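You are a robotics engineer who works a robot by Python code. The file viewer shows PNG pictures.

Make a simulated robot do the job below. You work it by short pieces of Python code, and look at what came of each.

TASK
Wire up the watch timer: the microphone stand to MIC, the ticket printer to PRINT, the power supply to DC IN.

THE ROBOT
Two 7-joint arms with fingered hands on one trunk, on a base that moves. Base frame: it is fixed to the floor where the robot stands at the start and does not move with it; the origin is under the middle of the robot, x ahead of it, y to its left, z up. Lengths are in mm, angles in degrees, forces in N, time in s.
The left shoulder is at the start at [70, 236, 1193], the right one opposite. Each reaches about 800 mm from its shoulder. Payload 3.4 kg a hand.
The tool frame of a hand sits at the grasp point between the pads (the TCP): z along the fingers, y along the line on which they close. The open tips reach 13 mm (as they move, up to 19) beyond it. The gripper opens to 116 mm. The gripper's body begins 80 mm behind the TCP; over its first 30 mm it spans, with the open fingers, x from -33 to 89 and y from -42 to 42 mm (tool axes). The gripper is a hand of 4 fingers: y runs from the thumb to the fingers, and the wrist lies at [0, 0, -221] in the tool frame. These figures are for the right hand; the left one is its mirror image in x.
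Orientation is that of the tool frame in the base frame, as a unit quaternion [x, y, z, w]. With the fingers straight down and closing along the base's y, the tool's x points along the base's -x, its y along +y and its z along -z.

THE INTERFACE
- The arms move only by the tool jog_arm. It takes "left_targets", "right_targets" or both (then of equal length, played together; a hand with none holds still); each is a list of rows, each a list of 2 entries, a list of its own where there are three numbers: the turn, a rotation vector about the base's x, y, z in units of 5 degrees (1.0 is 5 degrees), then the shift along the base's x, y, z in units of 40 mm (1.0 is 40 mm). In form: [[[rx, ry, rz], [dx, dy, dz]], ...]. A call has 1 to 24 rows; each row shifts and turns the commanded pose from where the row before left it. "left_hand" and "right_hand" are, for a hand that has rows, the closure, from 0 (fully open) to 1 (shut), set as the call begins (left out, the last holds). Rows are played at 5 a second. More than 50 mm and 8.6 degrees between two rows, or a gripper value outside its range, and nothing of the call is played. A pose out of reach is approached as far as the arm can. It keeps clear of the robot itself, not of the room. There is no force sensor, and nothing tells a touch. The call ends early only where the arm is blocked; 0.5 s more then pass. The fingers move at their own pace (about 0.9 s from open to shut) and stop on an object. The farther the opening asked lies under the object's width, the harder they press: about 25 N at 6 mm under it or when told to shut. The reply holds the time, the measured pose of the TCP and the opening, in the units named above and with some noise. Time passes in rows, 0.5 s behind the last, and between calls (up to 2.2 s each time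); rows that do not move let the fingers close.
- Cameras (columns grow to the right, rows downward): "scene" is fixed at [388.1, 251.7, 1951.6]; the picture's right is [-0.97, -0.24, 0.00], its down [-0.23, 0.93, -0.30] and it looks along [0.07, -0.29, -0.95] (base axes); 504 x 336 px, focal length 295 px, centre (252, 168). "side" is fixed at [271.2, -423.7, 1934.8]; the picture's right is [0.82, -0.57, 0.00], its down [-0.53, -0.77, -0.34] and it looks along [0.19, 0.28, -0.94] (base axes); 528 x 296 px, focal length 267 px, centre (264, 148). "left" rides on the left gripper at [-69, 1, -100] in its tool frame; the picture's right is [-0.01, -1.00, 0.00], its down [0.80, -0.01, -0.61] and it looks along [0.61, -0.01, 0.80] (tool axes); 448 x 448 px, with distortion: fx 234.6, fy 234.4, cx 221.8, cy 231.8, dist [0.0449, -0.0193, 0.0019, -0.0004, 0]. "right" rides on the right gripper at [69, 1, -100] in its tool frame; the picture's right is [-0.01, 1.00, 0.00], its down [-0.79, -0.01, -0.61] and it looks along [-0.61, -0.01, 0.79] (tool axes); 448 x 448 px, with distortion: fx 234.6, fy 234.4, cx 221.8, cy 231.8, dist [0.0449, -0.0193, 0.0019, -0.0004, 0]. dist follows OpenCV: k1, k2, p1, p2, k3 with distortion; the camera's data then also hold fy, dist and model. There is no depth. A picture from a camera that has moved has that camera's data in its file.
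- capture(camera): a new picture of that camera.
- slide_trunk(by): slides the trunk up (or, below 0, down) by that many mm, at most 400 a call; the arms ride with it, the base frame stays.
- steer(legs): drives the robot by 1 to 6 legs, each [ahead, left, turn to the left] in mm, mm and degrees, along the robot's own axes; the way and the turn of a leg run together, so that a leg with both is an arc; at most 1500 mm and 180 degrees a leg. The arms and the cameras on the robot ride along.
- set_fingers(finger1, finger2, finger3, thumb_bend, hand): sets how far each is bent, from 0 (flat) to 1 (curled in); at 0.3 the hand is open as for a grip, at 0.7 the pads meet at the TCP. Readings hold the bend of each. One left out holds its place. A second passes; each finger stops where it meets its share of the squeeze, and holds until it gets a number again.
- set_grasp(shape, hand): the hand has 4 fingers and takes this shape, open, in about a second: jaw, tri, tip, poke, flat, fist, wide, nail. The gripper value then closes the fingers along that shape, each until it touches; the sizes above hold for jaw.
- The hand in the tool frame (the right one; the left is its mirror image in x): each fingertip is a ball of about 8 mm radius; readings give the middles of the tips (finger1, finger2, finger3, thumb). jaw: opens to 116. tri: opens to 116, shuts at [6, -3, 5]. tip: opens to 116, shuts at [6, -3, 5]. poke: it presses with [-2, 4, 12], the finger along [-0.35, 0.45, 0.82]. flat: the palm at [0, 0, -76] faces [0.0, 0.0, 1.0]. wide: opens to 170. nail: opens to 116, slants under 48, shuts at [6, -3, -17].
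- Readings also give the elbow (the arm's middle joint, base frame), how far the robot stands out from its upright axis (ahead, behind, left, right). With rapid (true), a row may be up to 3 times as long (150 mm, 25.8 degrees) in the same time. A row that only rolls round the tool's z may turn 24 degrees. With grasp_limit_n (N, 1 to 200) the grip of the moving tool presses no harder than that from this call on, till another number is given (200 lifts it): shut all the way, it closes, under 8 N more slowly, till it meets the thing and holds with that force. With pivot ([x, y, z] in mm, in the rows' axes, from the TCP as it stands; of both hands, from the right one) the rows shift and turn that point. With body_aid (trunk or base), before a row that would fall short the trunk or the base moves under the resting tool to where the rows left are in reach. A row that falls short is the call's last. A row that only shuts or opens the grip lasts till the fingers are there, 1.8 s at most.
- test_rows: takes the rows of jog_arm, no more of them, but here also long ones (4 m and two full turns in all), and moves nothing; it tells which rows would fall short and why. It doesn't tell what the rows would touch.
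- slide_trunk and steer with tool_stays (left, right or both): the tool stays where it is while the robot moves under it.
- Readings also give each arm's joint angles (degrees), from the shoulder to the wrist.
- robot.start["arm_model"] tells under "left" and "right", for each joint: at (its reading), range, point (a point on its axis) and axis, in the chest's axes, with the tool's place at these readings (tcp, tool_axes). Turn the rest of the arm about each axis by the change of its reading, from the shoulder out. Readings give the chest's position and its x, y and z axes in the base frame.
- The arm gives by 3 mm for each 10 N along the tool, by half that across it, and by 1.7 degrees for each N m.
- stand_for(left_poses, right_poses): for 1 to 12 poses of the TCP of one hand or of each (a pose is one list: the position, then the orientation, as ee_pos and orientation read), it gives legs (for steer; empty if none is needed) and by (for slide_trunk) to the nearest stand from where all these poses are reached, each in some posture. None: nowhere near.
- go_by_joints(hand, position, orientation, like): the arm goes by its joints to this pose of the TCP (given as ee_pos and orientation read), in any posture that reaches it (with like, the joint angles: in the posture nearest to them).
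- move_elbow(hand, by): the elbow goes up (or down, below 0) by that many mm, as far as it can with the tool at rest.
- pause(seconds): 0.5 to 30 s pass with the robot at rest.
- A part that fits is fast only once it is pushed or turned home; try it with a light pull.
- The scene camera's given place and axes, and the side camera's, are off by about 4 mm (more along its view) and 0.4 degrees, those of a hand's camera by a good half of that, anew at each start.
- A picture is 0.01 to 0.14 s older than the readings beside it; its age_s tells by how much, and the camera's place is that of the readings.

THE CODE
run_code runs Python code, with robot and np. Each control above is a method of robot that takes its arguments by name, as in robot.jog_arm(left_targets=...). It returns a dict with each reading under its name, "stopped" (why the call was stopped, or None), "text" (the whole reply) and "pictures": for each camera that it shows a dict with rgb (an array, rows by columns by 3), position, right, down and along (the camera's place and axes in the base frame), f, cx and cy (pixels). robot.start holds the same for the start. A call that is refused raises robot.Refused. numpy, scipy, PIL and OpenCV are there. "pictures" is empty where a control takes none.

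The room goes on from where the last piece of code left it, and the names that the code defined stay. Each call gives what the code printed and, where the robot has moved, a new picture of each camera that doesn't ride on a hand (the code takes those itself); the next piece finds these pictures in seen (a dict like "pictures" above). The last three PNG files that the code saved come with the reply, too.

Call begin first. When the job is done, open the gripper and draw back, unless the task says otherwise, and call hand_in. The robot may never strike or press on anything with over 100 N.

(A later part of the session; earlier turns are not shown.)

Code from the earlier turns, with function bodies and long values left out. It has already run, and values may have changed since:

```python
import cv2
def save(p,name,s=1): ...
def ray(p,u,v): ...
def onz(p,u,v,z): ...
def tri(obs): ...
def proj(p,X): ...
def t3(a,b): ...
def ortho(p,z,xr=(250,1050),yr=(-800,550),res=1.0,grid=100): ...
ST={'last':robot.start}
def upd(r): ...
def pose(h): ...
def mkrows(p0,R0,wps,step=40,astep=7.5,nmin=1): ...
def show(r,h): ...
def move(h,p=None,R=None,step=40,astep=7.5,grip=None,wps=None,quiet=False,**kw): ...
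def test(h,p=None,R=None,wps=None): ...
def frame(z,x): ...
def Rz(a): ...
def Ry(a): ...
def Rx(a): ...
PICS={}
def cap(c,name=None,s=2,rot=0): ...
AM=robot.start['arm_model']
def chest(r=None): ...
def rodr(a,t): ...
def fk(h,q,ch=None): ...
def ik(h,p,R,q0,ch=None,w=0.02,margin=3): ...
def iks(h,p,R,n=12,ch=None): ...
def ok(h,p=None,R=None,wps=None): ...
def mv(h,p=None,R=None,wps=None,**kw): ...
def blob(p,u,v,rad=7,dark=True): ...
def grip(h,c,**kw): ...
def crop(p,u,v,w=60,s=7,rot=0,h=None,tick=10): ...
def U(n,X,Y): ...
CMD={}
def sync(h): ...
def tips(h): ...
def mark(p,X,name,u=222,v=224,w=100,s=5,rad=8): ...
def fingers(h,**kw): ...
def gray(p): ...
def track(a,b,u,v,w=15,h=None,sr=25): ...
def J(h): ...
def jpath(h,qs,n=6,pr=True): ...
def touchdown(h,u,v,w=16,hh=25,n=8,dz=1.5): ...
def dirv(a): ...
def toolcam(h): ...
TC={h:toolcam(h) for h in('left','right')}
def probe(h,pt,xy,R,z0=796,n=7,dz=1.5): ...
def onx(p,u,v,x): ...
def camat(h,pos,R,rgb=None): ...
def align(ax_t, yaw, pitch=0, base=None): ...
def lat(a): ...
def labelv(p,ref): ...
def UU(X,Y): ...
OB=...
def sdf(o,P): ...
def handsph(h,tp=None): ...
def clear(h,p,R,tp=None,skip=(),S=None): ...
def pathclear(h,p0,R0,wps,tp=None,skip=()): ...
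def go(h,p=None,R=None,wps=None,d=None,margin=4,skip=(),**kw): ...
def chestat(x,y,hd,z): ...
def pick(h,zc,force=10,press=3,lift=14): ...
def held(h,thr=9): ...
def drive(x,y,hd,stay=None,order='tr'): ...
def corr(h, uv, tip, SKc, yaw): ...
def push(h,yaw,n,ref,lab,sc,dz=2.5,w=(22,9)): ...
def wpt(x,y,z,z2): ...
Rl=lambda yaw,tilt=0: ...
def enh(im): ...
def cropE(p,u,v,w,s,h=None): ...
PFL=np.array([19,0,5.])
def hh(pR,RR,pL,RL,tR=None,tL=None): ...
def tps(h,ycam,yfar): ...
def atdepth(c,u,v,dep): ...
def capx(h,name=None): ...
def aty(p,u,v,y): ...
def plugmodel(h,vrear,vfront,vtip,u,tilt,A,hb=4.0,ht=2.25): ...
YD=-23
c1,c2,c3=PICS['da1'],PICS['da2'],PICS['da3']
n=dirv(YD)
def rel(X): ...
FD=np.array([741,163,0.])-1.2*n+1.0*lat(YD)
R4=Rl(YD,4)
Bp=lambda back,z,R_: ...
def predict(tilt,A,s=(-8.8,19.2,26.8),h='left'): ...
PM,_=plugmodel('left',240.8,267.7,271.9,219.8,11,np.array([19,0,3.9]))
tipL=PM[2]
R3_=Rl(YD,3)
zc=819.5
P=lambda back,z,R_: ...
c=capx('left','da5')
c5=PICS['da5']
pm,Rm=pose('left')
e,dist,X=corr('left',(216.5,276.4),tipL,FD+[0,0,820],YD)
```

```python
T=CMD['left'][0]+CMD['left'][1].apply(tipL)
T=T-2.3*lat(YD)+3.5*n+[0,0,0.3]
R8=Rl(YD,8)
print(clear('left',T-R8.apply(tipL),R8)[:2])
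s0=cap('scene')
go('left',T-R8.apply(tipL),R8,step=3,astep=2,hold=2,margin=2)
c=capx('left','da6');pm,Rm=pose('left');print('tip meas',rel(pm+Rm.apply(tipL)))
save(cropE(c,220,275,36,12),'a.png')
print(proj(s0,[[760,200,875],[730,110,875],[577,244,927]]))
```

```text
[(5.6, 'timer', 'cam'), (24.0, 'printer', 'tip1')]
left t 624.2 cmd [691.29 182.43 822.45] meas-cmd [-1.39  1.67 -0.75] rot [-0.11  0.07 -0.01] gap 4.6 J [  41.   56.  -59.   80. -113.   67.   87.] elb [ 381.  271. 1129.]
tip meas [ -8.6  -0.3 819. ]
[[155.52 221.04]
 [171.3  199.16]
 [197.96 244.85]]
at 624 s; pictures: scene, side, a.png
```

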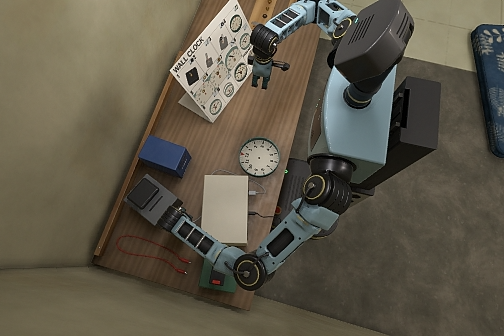

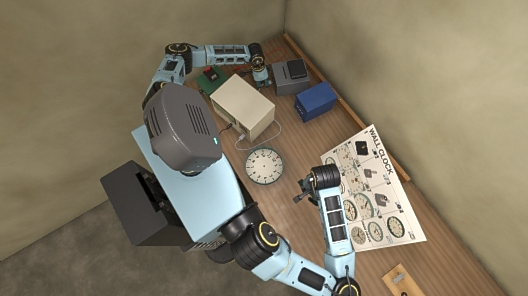

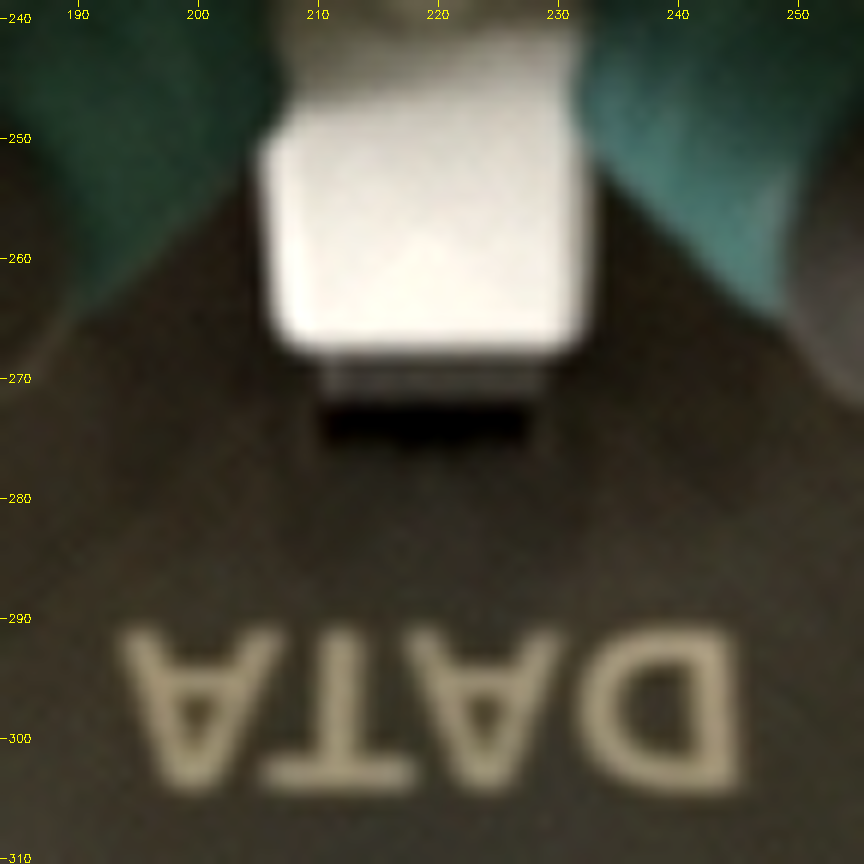

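```python
ref=c;ims=[c]
go('left',d=[0,0,1.1]-0.4*lat(YD)+1.0*n,hold=2,check=False,margin=2,quiet=True);c=capx('left');ims.append(c);print(track(ref,c,220,297,28,8,sr=15)[0],track(ref,c,220,266,15,4,sr=6)[0])
for k in range(2):
    go('left',d=2*n,hold=2,check=False,margin=2,quiet=True);c=capx('left');ims.append(c);print(track(ref,c,220,297,28,8,sr=15)[0],track(ref,c,220,266,15,4,sr=6)[0],(pose('left')[0]-CMD['left'][0])@n)
save(np.hstack([cropE(p,220,270,22,9,h=38) for p in ims]),'b.png')
```

```text
[ 0.52 -2.66] [-0.01  0.02]
[ 0.85 -3.8 ] [ 0.04 -0.32] -1.3146681047768314
[ 1.01 -5.45] [-0.02 -0.82] -2.723292079856402
at 626 s; pictures: scene, side, b.png
```

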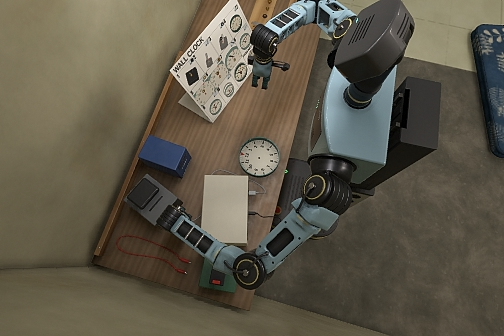

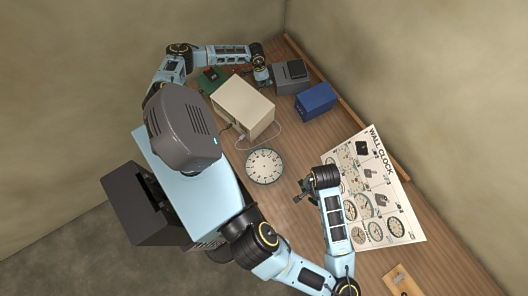

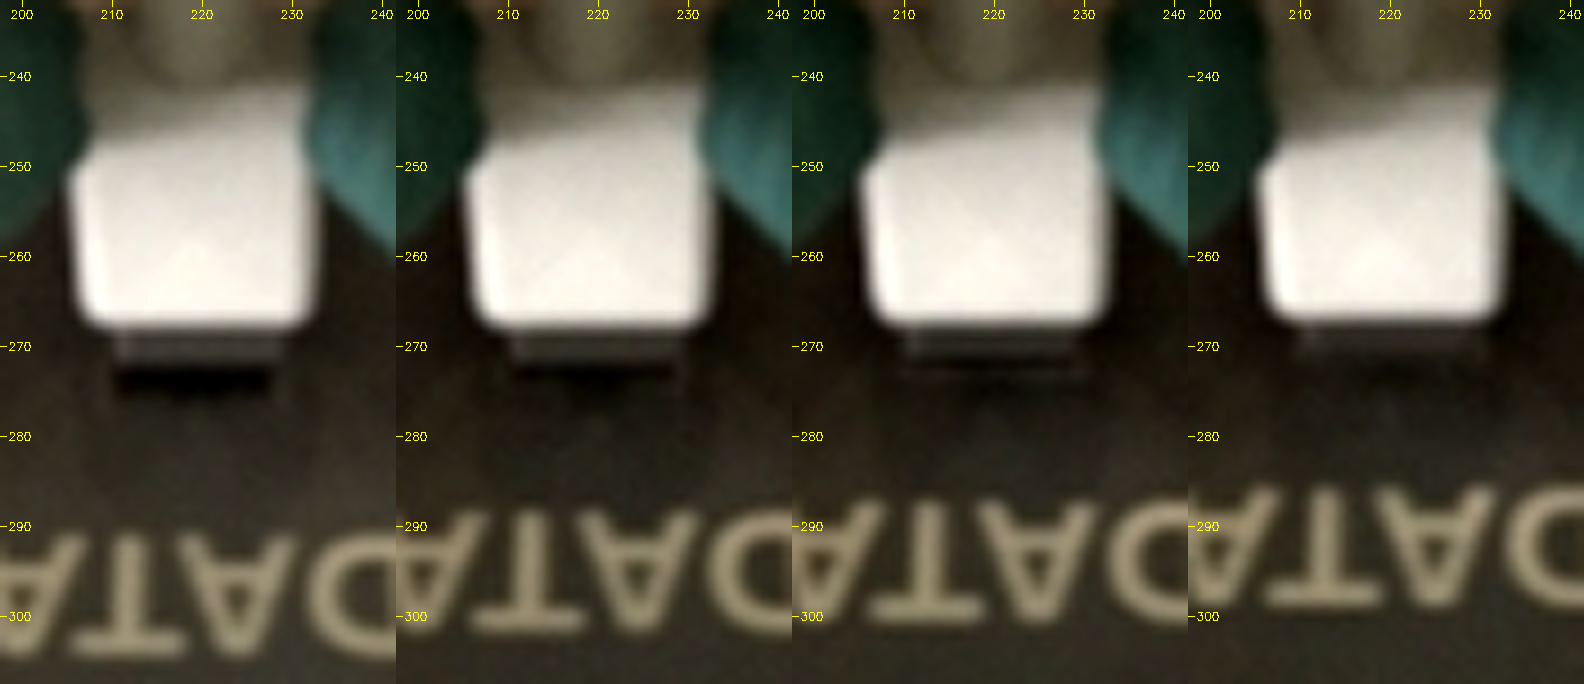

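```python
T=CMD['left'][0]+CMD['left'][1].apply(tipL)+1.5*n
R10=Rl(YD,10.5)
go('left',T-R10.apply(tipL),R10,step=3,astep=1.5,hold=2,margin=2,check=False)
ref=capx('left')
ims=[ref]
for k in range(4):
    go('left',d=2*n,hold=2,check=False,margin=2,quiet=True);c=capx('left');ims.append(c)
    sp=track(s0,cap('scene'),140,192,10,sr=5)[0]
    print('label',track(ref,c,220,291,28,8,sr=15)[0],'plug',track(ref,c,220,265,15,4,sr=6)[0],'defl %.1f'%((pose('left')[0]-CMD['left'][0])@n),'printer',sp)
    if np.abs(sp).max()>0.4:break
save(np.hstack([cropE(p,220,268,22,8,h=38) for p in ims]),'a.png')
```

```text
left t 627.2 cmd [697.06 179.55 821.51] meas-cmd [-2.16  3.05  1.49] rot [0.1  0.41 0.17] gap 4.6 J [  41.   56.  -58.   81. -113.   65.   87.] elb [ 379.  274. 1131.]
label [0.32 0.72] plug [0.11 0.41] defl -4.1 printer [0.01 0.02]
label [-0.01 -0.12] plug [-0.03  0.34] defl -4.7 printer [0.01 0.02]
label [-0.4  -1.92] plug [-0.16 -0.27] defl -7.4 printer [0.01 0.01]
label [ 0.33 -3.19] plug [0.21 0.17] defl -5.5 printer [-0.02 -0.02]
at 630 s; pictures: scene, side, a.png
```

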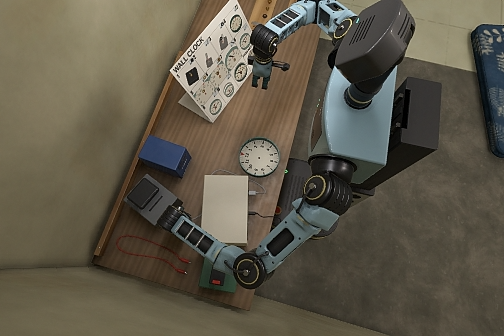

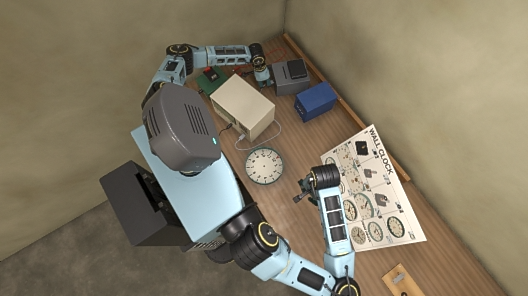

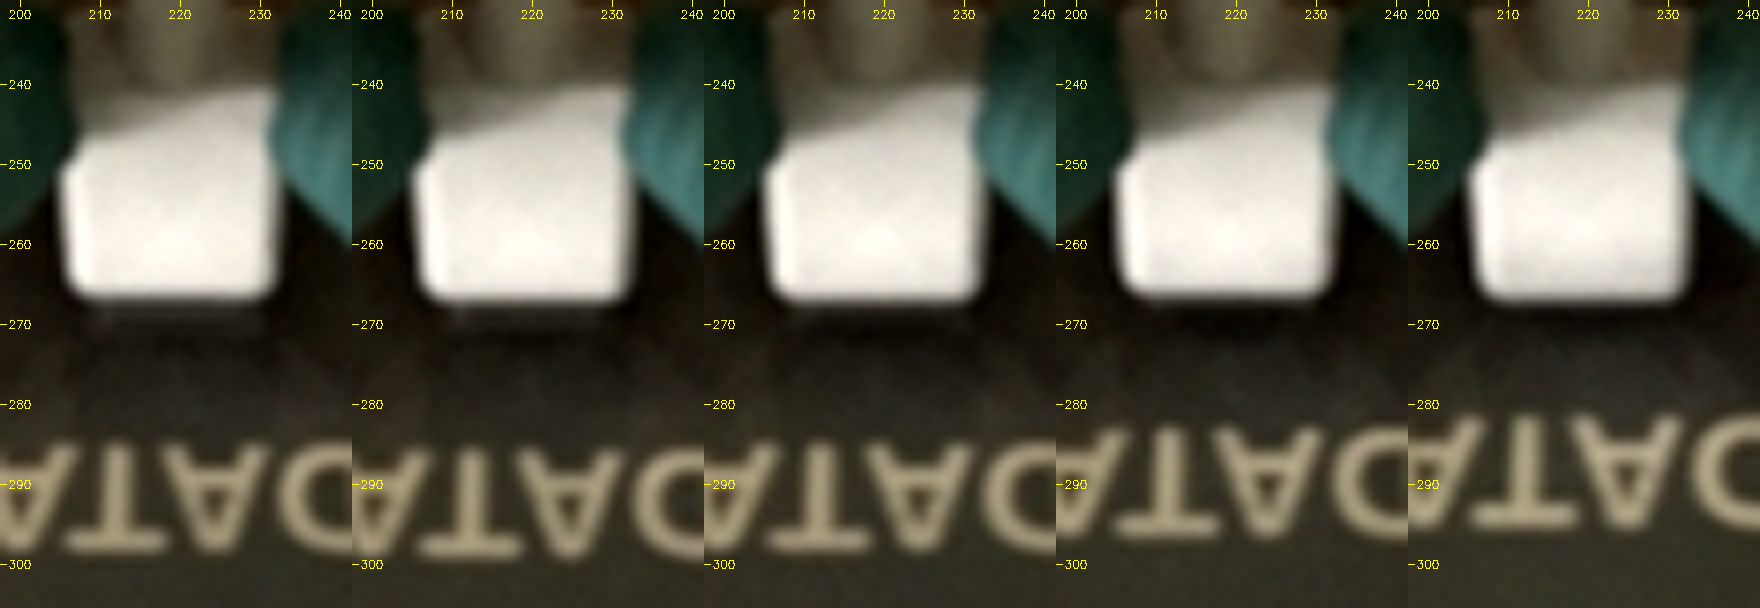

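```python
ims=[c]
for k in range(3):
    go('left',d=1.8*n,hold=2,check=False,margin=2,quiet=True);c=capx('left');ims.append(c)
    sp=track(s0,cap('scene'),140,192,10,sr=5)[0]
    l=track(ref,c,220,291,28,8,sr=15)[0];pl_=track(ref,c,220,265,15,4,sr=6)[0]
    print('label',l,'plug',pl_,'rel %.2f'%(l-pl_)[1],'defl %.1f'%((pose('left')[0]-CMD['left'][0])@n),'printer',sp)
    if np.abs(sp).max()>0.3:break
save(np.hstack([cropE(p,220,268,22,8,h=38) for p in ims]),'b.png')
```

```text
label [ 0.43 -4.35] plug [0.24 0.06] rel -4.41 defl -5.6 printer [-0.02 -0.02]
label [-0.11 -4.56] plug [-0.1  -0.03] rel -4.52 defl -6.6 printer [-0.08 -0.08]
label [ 0.  -4.8] plug [ 0.01 -0.17] rel -4.63 defl -4.2 printer [-1.06 -0.23]
at 632 s; pictures: scene, side, b.png
```

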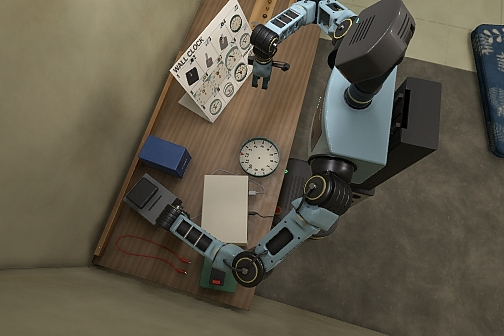

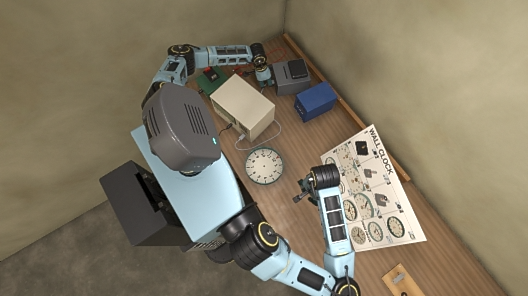

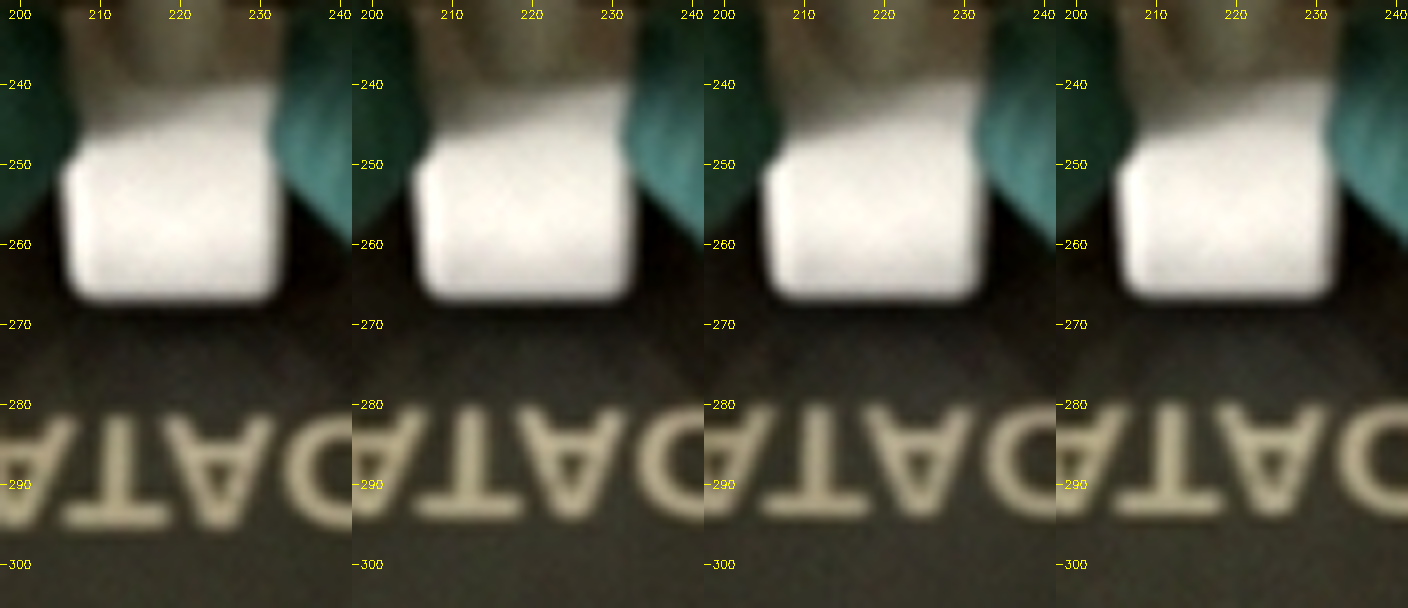

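```python
OB['printer']['c']=list(np.array(OB['printer']['c'])+4*n[:2]);OB['lid']['c']=list(np.array(OB['lid']['c'])+4*n[:2])
for k in range(3):
    go('left',d=-1.8*n,hold=2,check=False,margin=2,quiet=True);c=capx('left')
    l=track(ref,c,220,291,28,8,sr=15)[0];pl_=track(ref,c,220,265,15,4,sr=6)[0]
    print('rel %.2f'%(l-pl_)[1],'defl %.1f'%((pose('left')[0]-CMD['left'][0])@n))
go('left',d=1.5*n,hold=1,check=False,margin=2,quiet=True)
grip('left',0.76,grasp_limit_n=200)
c0=capx('left')
p0=CMD['left'][0]
go('left',wps=[(p0+[0,0,14]-2*n,Rl(YD,8)),(p0+[0,0,45]-8*n,Rl(YD,3))],step=8,margin=3,hold=1)
c1=capx('left')
go('left',p0+[0,0,110]+25*n,Rl(YD,-25),step=15,hold=2)
c2=capx('left','datop')
u,v=proj(c2,FD+[0,0,824])[0];print(u,v,rel(c2['position']))
save(np.hstack([cropE(c0,220,255,40,7,h=50),cropE(c1,220,220,40,7,h=50),cropE(c2,u,v,40,7,h=50)]),'a.png')
```

```text
rel -4.55 defl -2.6
rel -4.69 defl -2.4
rel -4.55 defl -1.1
left grip 0.76 gap 27.5 [0.61, 0.6, 0.6, 0.6] [[-18.9, 21.0, 3.6], [19.1, 22.7, 5.2], [18.7, -22.8, 5.3], [-19.1, -21.7, 3.7]]
left t 637.9 cmd [698.44 178.96 866.51] meas-cmd [-1.44  2.54 -0.91] rot [0.04 0.07 0.04] gap 27.8 J [  48.   54.  -58.   80. -112.   79.   88.] elb [ 396.  269. 1142.]
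left t 640.4 cmd [728.81 166.07 931.51] meas-cmd [-0.81  2.83 -0.01] rot [ 0.17 -0.17 -0.08] gap 27.8 J [  73.   20.  -69.   27. -118.  106.   71.] elb [ 507.  132. 1185.]
219.34527510226724 218.9026392015462 [ -38.6    1.7 1056. ]
at 640 s; pictures: scene, side, a.png
```

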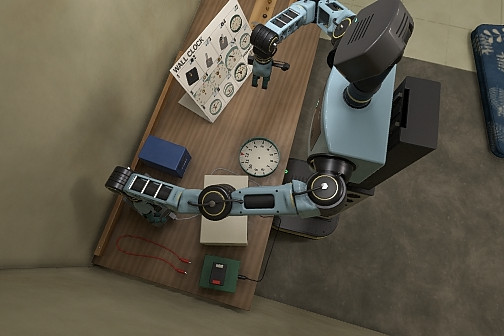

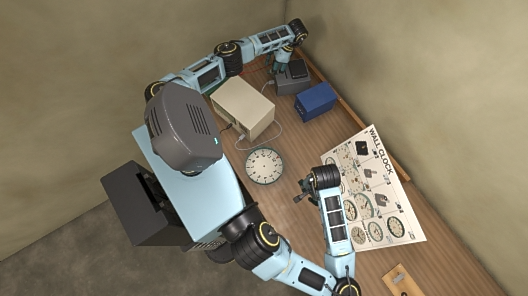

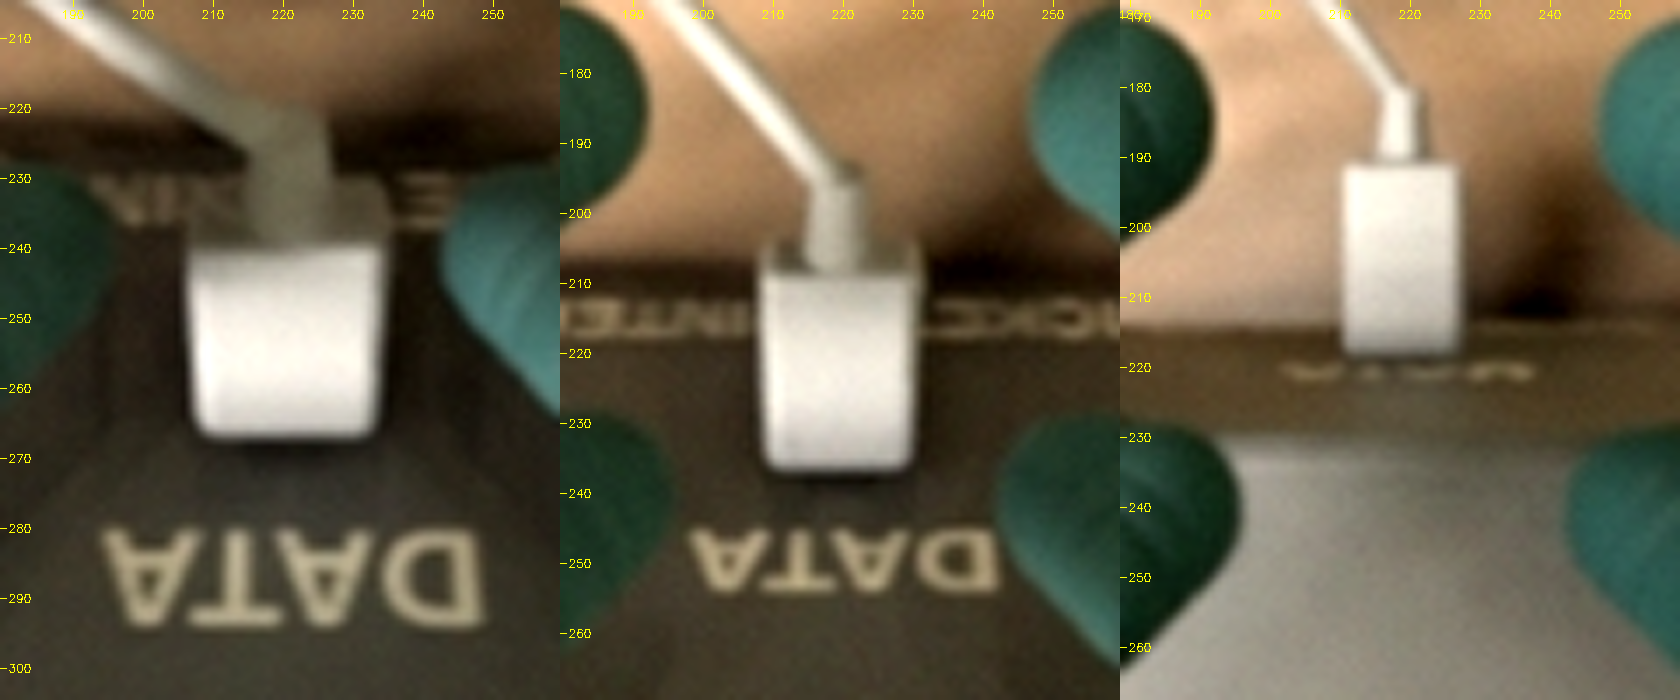

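```python
SQ=np.array([748,-38,820.3]);YQ=-6
tipD=np.array([19+25,0,6.])
for tl_ in(-5,0,5,10):
    out=[]
    for yw in(-16,-11,-6,4):
        R_=Rl(yw,tl_);out.append([clear('left',SQ-b*dirv(YQ)-R_.apply(tipD),R_,tps('left',6,11))[0][:2] for b in(8,)][0])
    print(tl_,out)
print([j['range'] for j in AM['left']['joints']] if 'joints' in AM['left'] else AM['left'].keys())
```

```text
-5 [(4.8, 'timer'), (11.2, 'psu'), (14.4, 'psu'), (7.9, 'psu')]
0 [(-4.0, 'timer'), (4.8, 'timer'), (14.2, 'timer'), (12.4, 'psu')]
5 [(-9.1, 'timer'), (0.7, 'timer'), (10.9, 'timer'), (16.0, 'psu')]
10 [(-13.1, 'timer'), (-2.6, 'timer'), (8.2, 'timer'), (19.4, 'psu')]
dict_keys(['at', 'range', 'point', 'axis', 'slides', 'tcp', 'tool_axes'])
at 640 s; pictures: none, as the robot has not moved
```

```python
o=OB['timer'];yt=o['yaw'];ct=np.r_[o['c'],0]
Rb=Rl(yt-180,0)
pb=ct+(80+33+10)*dirv(yt)-72*lat(yt)+[0,0,830];print(pb,clear('left',pb,Rb,tps('left',6,6))[:4])
print(AM['left']['range'])
s0=cap('scene')
go('left',wps=[([700,150,985],Rl(-23,0)),([680,100,985],Rl(-95,0)),([pb[0],pb[1],985],Rb)],step=35,astep=8.4,grip=1.0,hold=1)
c=capx('left');save(c['rgb'],'a.png',2)
```

```text
[664.89  67.04 830.  ] [(9.0, 'timer', 'lamp'), (30.8, 'printer', 'f0.1'), (37.0, 'table', 'tip0'), (48.0, 'lid', 'cam')]
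[[-66.0, 170.0], [-23.0, 147.0], [-147.0, 147.0], [2.0, 144.0], [-164.0, 164.0], [-115.0, 115.0], [-172.0, 172.0]]
left t 646.0 cmd [664.89  67.04 985.  ] meas-cmd [-1.29  0.46  0.  ] rot [0.11 0.01 0.3 ] gap 0.1 J [  64.   52.  -65.  101. -105.   96.  -32.] elb [ 426.  263. 1184.]
at 646 s; pictures: scene, side, a.png
```

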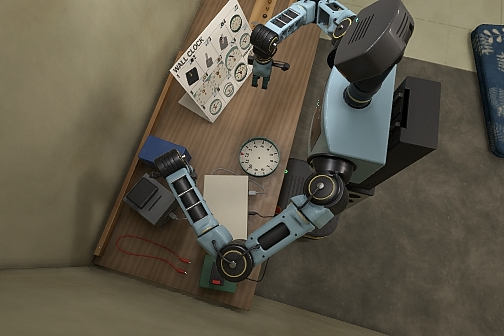

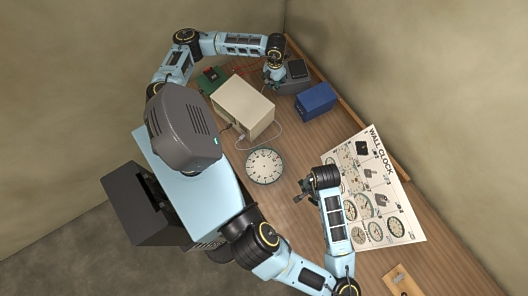

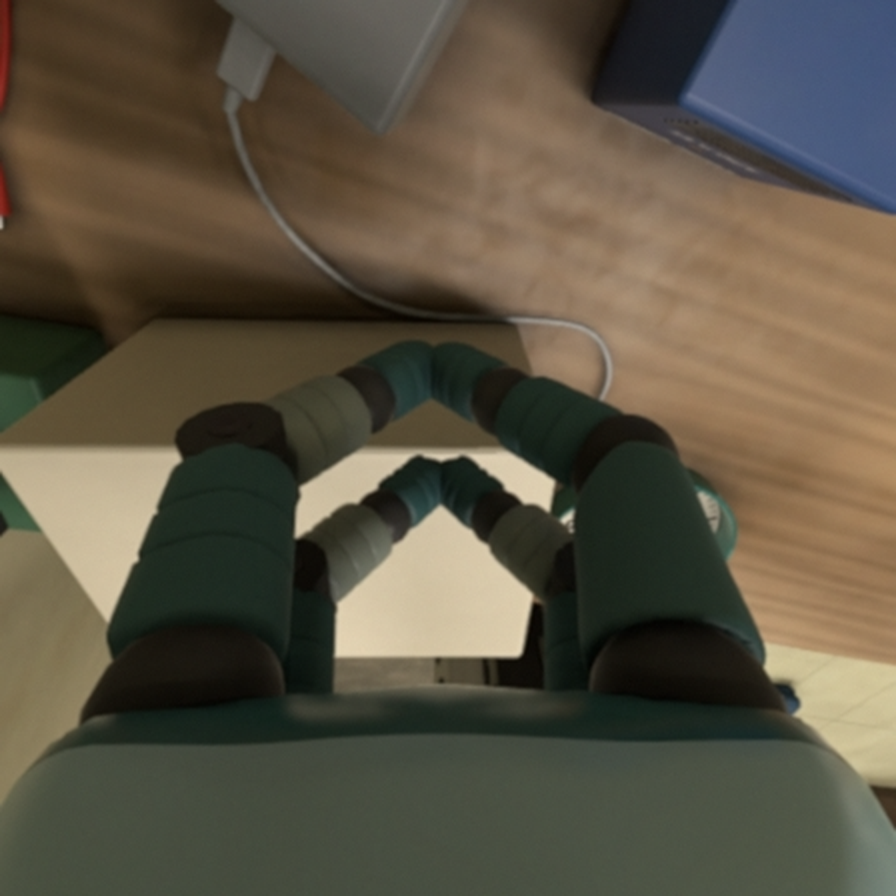

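```python
go('left',pb+[0,0,3],Rb,step=25,hold=1)
for k in range(4):
    go('left',d=-10*dirv(yt),step=3,hold=1,skip=('timer',),quiet=True)
    print(k,'defl %.1f'%((pose('left')[0]-CMD['left'][0])@dirv(yt)),pose('left')[0])
go('left',d=8*dirv(yt),step=8,skip=('timer',))
go('left',d=[0,0,140],step=30,skip=('timer',),hold=1)
c=capx('left','tb');d=cap('side')
save(c['rgb'],'a.png',2);save(ortho(d,926,(350,750),(-150,400),0.5,50),'b.png')
```

```text
left t 648.0 cmd [664.89  67.04 833.  ] meas-cmd [-2.09  0.96  0.7 ] rot [-0.01  0.11  0.3 ] gap 0.1 J [  52.   46.  -73.   89. -116.   78.  -36.] elb [ 422.  241. 1133.]
0 defl -1.7 [653.2  65.7 833.9]
1 defl 1.1 [646.7  62.  833.6]
2 defl 1.6 [637.5  59.6 833.9]
3 defl 2.9 [629.   57.6 833.7]
left t 653.9 cmd [633.69  59.95 833.  ] meas-cmd [-0.79  1.65  1.7 ] rot [-0.01  0.11  0.41] gap 0.1 J [  51.   50.  -75.   97. -116.   77.  -31.] elb [ 407.  252. 1135.]
left t 655.5 cmd [633.69  59.95 973.  ] meas-cmd [-0.49 -0.25  0.1 ] rot [-0.11 -0.01  0.29] gap 0.1 J [  62.   56.  -67.  109. -105.   94.  -28.] elb [ 410.  272. 1184.]
at 656 s; pictures: scene, side, a.png, b.png
```

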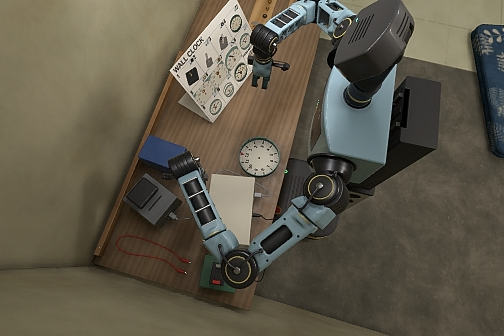

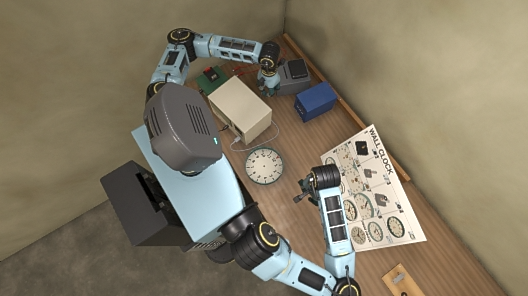

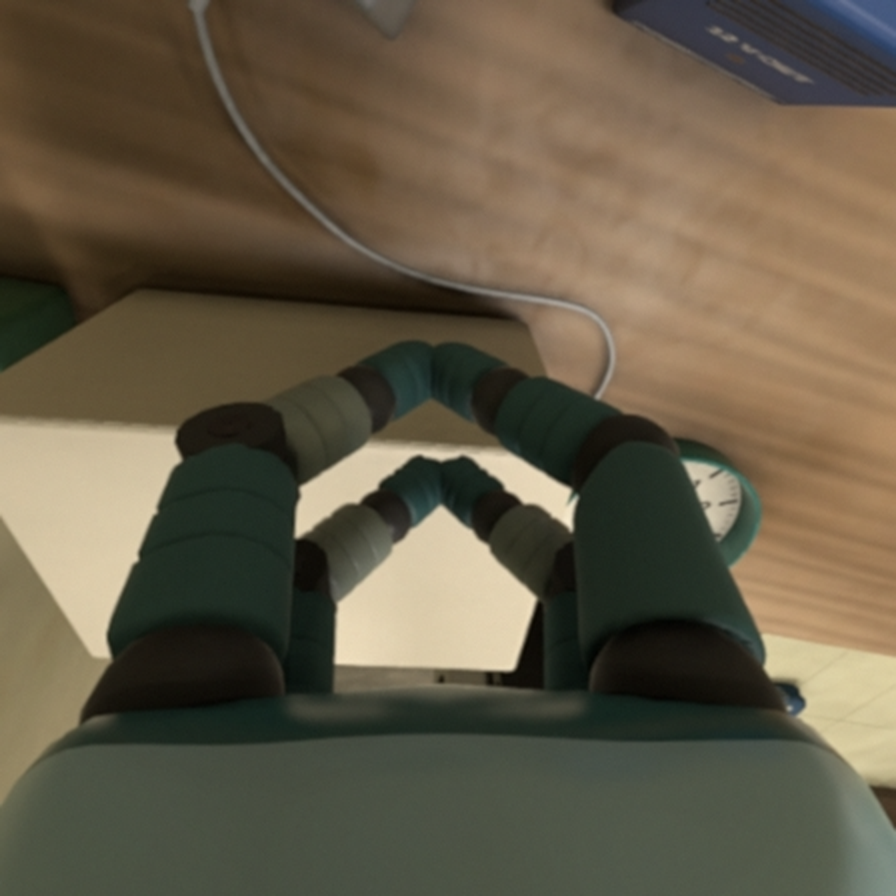

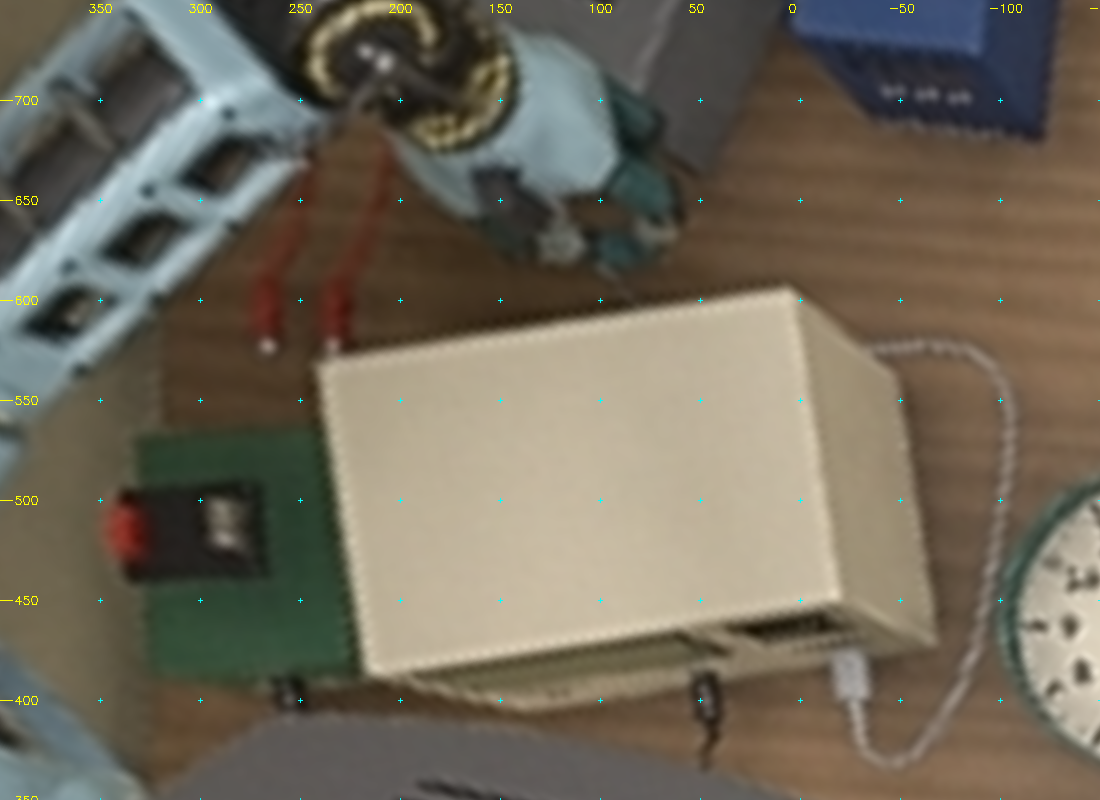

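```python
OB['timer']['c']=[510,110];OB['timer']['yaw']=9.3
RQ=Rl(YQ,0)
PQ=lambda back,z,R_=RQ,l=0:SQ*[1,1,0]+[0,0,z]-back*dirv(YQ)+l*lat(YQ)-R_.apply(tipD)
go('left',wps=[([660,20,975],Rl(-90,0)),(PQ(10,960),RQ)],step=35,astep=8.4,grip=0.6)
go('left',PQ(10,900),RQ,step=25,hold=2);q1=capx('left','q1')
go('left',PQ(35,860),RQ,step=20,hold=2);q2=capx('left','q2')
go('left',PQ(10,820.3),RQ,step=15,hold=2);q3=capx('left','q3')
save(np.hstack([q['rgb'] for q in(q1,q2,q3)]),'a.png',1.4)
uvs=[proj(q,SQ)[0] for q in(q1,q2,q3)];print(uvs)
save(np.hstack([cropE(q,u,v+8,30,9) for q,(u,v) in zip((q1,q2,q3),uvs)]),'b.png')
```

```text
left t 660.1 cmd [694.3  -32.36 966.  ] meas-cmd [-1.3  -0.84 -0.8 ] rot [-0.22  0.13  0.38] gap 46.0 J [  58.   29.  -58.   89. -118.  103.  132.] elb [ 470.  175. 1134.]
left t 661.3 cmd [694.3  -32.36 906.  ] meas-cmd [-1.3   2.16  0.8 ] rot [-0.22  0.13  0.16] gap 46.0 J [  53.   29.  -61.   85. -122.   95.  130.] elb [ 460.  176. 1116.]
left t 662.5 cmd [669.43 -29.74 866.  ] meas-cmd [-2.43  0.24  0.8 ] rot [-0.22  0.13  0.16] gap 46.0 J [  48.   32.  -63.   89. -125.   91.  132.] elb [ 444.  183. 1101.]
left t 663.9 cmd [694.3  -32.36 826.3 ] meas-cmd [-1.   -0.74  0.5 ] rot [-0.22  0.13  0.16] gap 46.0 J [  48.   26.  -64.   76. -126.   85.  127.] elb [ 453.  161. 1095.]
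[array([216.59, 220.57]), array([218.41, 267.32]), array([216.42, 283.56])]
at 664 s; pictures: scene, side, a.png, b.png
```

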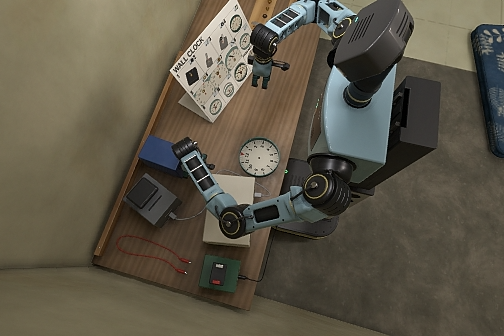

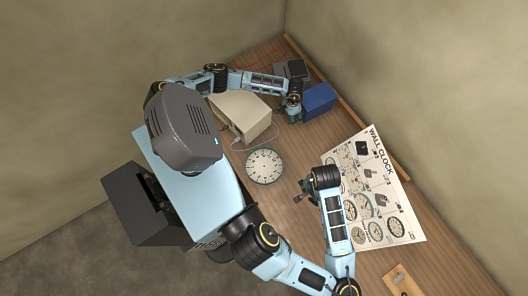

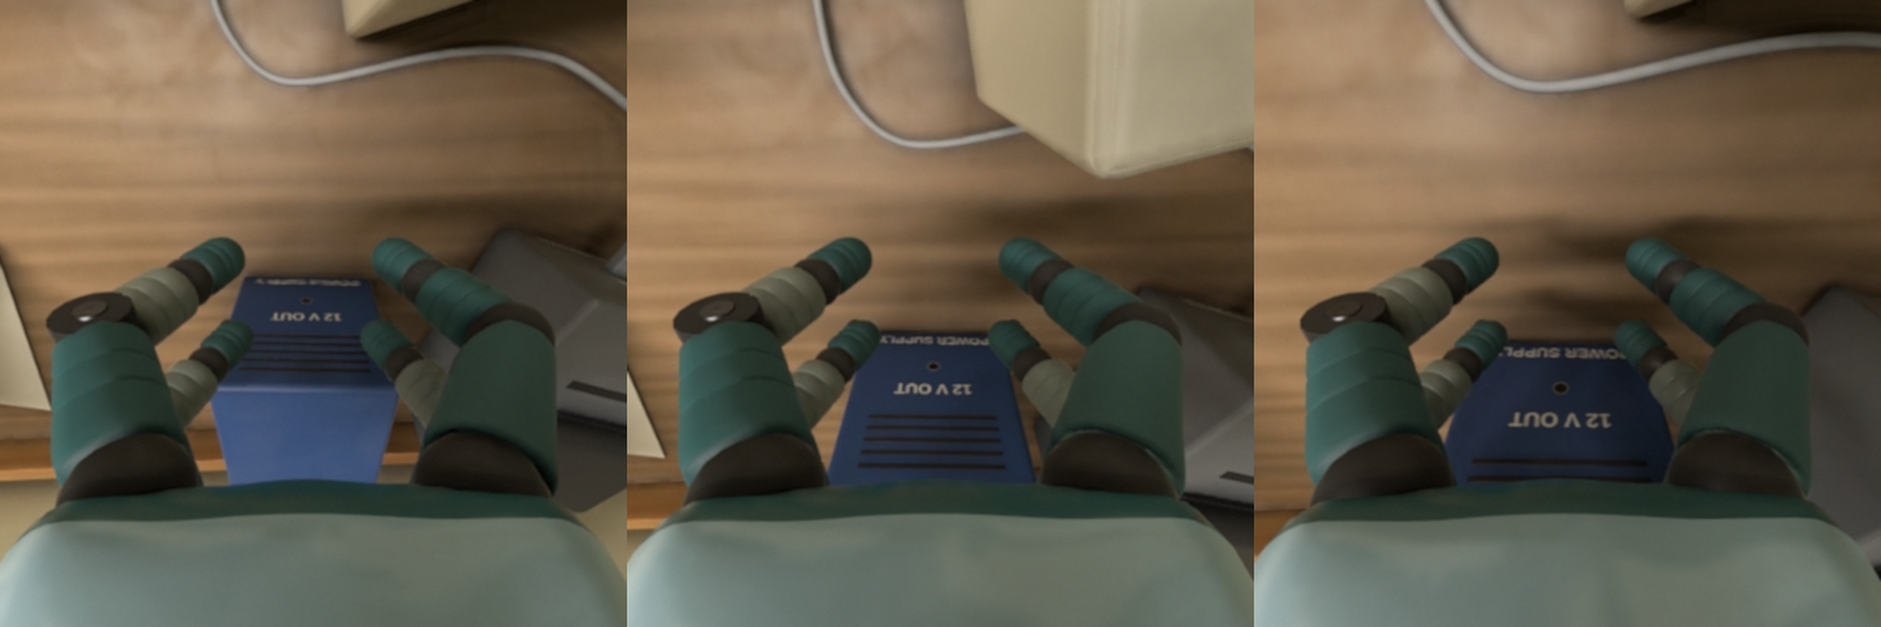

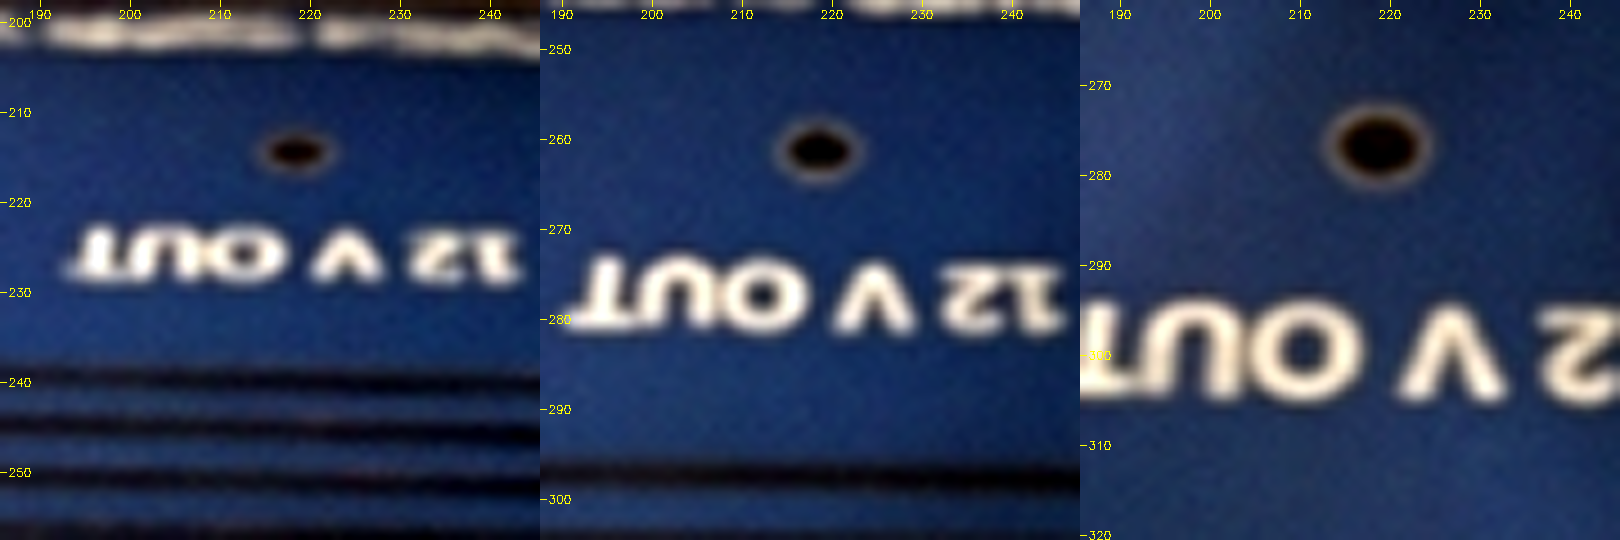

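```python
uv=[(218.5,214.4),(218.5,261.3),(218.8,276.8)]
Xm,e=tri([(q,*u) for q,u in zip((q1,q2,q3),uv)]);print('meas',Xm,e)
qc=[camat('left',*q['cmd']) for q in(q1,q2,q3)]
Xc,e=tri([(q,*u) for q,u in zip(qc,uv)]);print('cmd',Xc,e)
print([onz(q,*u,819.8) for q,u in zip(qc,uv)])
# heading from the grille lines
def lineyaw(q,v,us,z,w=4):
    g=gray(q);P_=[]
    for u in us:
        col=g[int(v-w):int(v+w+1),u-2:u+3].mean(1);wt=np.clip(col.max()-col-0.4*(col.max()-col.min()),0,None);P_.append(onz(q,u,int(v-w)+(wt*np.arange(len(col))).sum()/wt.sum(),z))
    P_=np.array(P_);k=np.polyfit(P_[:,1],P_[:,0],1);return -np.degrees(np.arctan(k[0])),P_.mean(0)
print(lineyaw(qc[1],297.5,range(180,260,5),852),lineyaw(qc[0],239.5,range(185,255,5),852,2),lineyaw(qc[2],330,range(165,275,5),852))
```

```text
meas [740.88 -36.05 820.35] [0.69 1.15 0.48]
cmd [747.16 -38.96 817.11] [0.51 0.41 0.66]
[array([745.49, -39.26, 819.8 ]), array([743.96, -38.68, 819.8 ]), array([744.67, -38.09, 819.8 ])]
Traceback (most recent call last):
  File "code149", line 12, in <module>
    print(lineyaw(qc[1],297.5,range(180,260,5),852),lineyaw(qc[0],239.5,range(185,255,5),852,2),lineyaw(qc[2],330,range(165,275,5),852))
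          ~~~~~~~^^^^^^^^^^^^^^^^^^^^^^^^^^^^^^^^^^
  File "code149", line 8, in lineyaw
    g=gray(q);P_=[]
  File "code27", line 2, in gray
    def gray(p): return cv2.cvtColor(p['rgb'] if isinstance(p,dict) else p,cv2.COLOR_RGB2GRAY).astype(np.float32)
                                     ~^^^^^^^
KeyError: 'rgb'
at 664 s; pictures: none, as the robot has not moved
```

```python
for a_,b_ in zip(qc,(q1,q2,q3)):a_['rgb']=b_['rgb']
print(lineyaw(qc[1],297.5,range(180,260,5),852),lineyaw(qc[0],239.5,range(185,255,5),852,2),lineyaw(qc[2],330,range(165,275,5),852))
SQc=np.array([744.0,-38.3,819.8]);OB['psu']['c']=[744+78*np.cos(np.radians(6)),-38-78*np.sin(np.radians(6))]
R180=Rl(-183,0)
go('left',wps=[(PQ(14,880),RQ),([680,0,965],Rl(-30,0)),([680,160,965],Rl(-105,0)),([670,310,930],R180),([665,325,865],R180)],step=35,astep=8.4,grip=0.74,hold=2)
c=capx('left','r1');save(c['rgb'],'a.png',2)
save(ortho(c,786.5,(590,700),(290,390),0.125,10),'b.png')
```

```text
(np.float64(-6.977597435809916), array([752.15, -39.96, 852.  ])) (np.float64(-7.118928902768573), array([750.78, -40.31, 852.  ])) (np.float64(-7.332073569573218), array([754.93, -39.57, 852.  ]))
left t 671.0 cmd [665. 325. 865.] meas-cmd [-0.9  0.  -1.3] rot [-0.23 -0.11  0.36] gap 31.2 J [  50.   64.  -64.   66. -101.   74.  -93.] elb [ 370.  297. 1176.]
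at 671 s; pictures: scene, side, a.png, b.png
```

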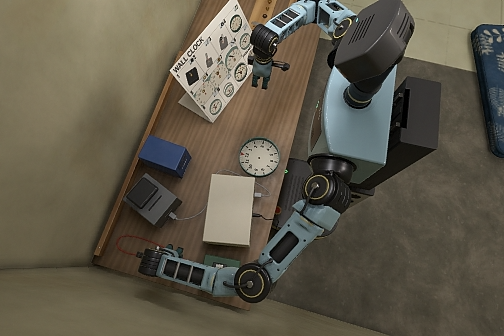

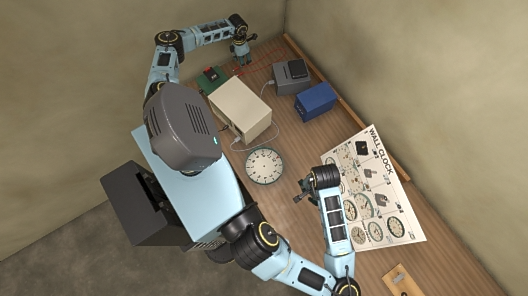

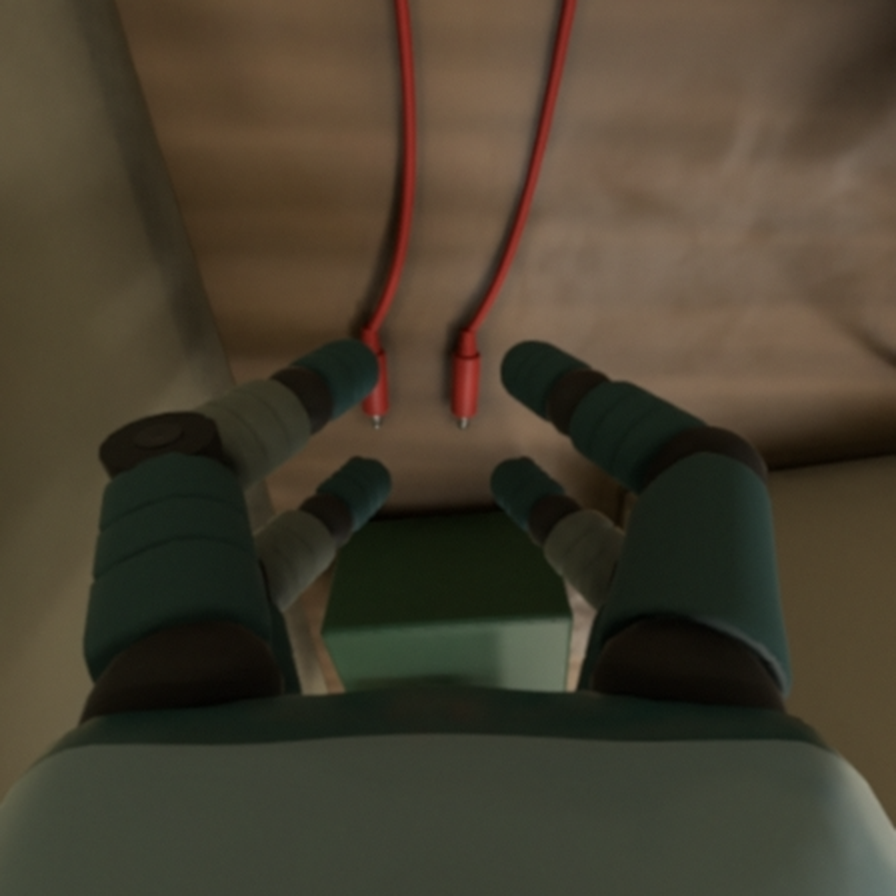

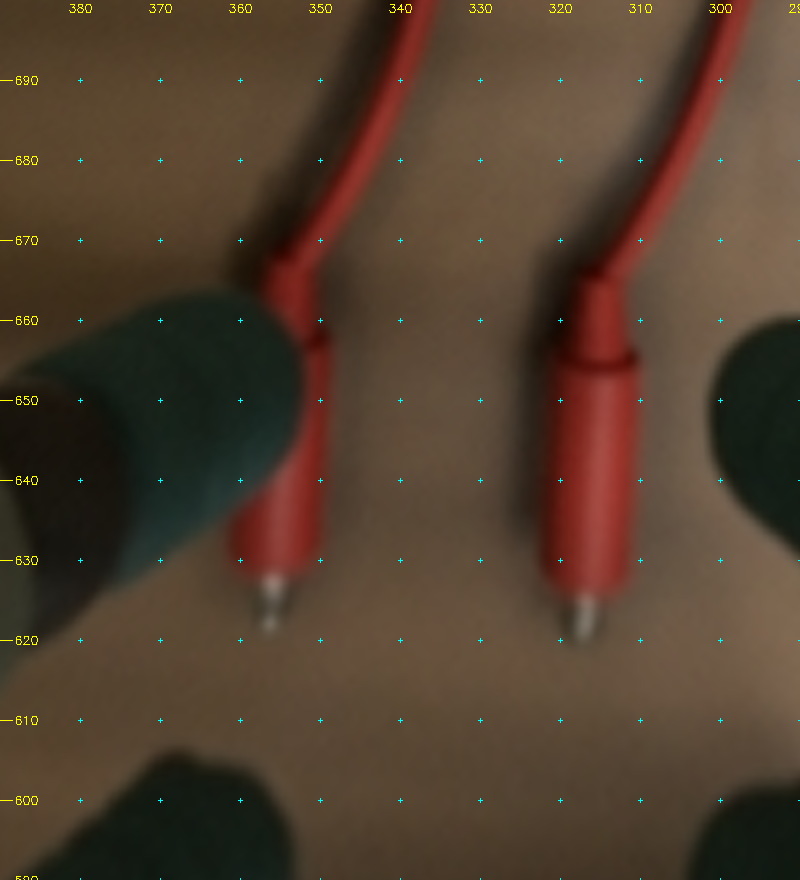

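```python
YQ=-7.1
RA=Rl(-183,-5)
gA=np.array([656,315.3,789.3])+10.5*dirv(177)
pA=gA-RA.apply(PFL);pA[:2]+=[0.9,0];print(pA,clear('left',pA,RA)[:3])
go('left',pA+[0,0,16],RA,step=20,grip=0.8,hold=2)
c0=capx('left')
go('left',pA+[0,0,4],RA,step=6,hold=2,check=False)
c1=capx('left')
save(np.hstack([cropE(c,220,225,50,8,h=55) for c in(c0,c1)]),'a.png')
RQ=Rl(YQ,-5);tipD=np.array([19+26,0,4.])
PQ=lambda back,dz=0,R_=RQ:SQc+[0,0,dz]-back*dirv(YQ)-R_.apply(tipD)
WC=[([660,260,862],Rl(-115,-5)),([655,170,875],Rl(-45,-5)),([665,60,865],Rl(-12,-5)),(PQ(16,4),RQ)]
print(pathclear('left',pA+[0,0,20],RA,WC,tps('left',6,12),skip=('table',)))
print(robot.test_rows(left_targets=mkrows(*CMD['left'],[(pA+[0,0,20],RA)]+WC,1e4,170))['text'].split('\n')[0])
```

```text
[664.88 314.88 795.94] [(1.7, 'table', 'tip2'), (48.0, 'leftwall', 'f1.1'), (61.4, 'timer', 'f2.1')]
left t 672.1 cmd [664.88 314.88 811.94] meas-cmd [-1.28 -0.38 -0.54] rot [-0.35 -0.03  0.46] gap 22.2 J [  44.   63.  -64.   66. -102.   62.  -92.] elb [ 363.  293. 1156.]
left t 673.0 cmd [664.88 314.88 799.94] meas-cmd [-0.38 -0.18  1.06] rot [-0.35 -0.03  0.46] gap 22.2 J [  44.   61.  -64.   64. -102.   61.  -93.] elb [ 370.  288. 1150.]
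(6.8, 'timer', 'cam')
every row is in reach
at 673 s; pictures: scene, side, a.png
```

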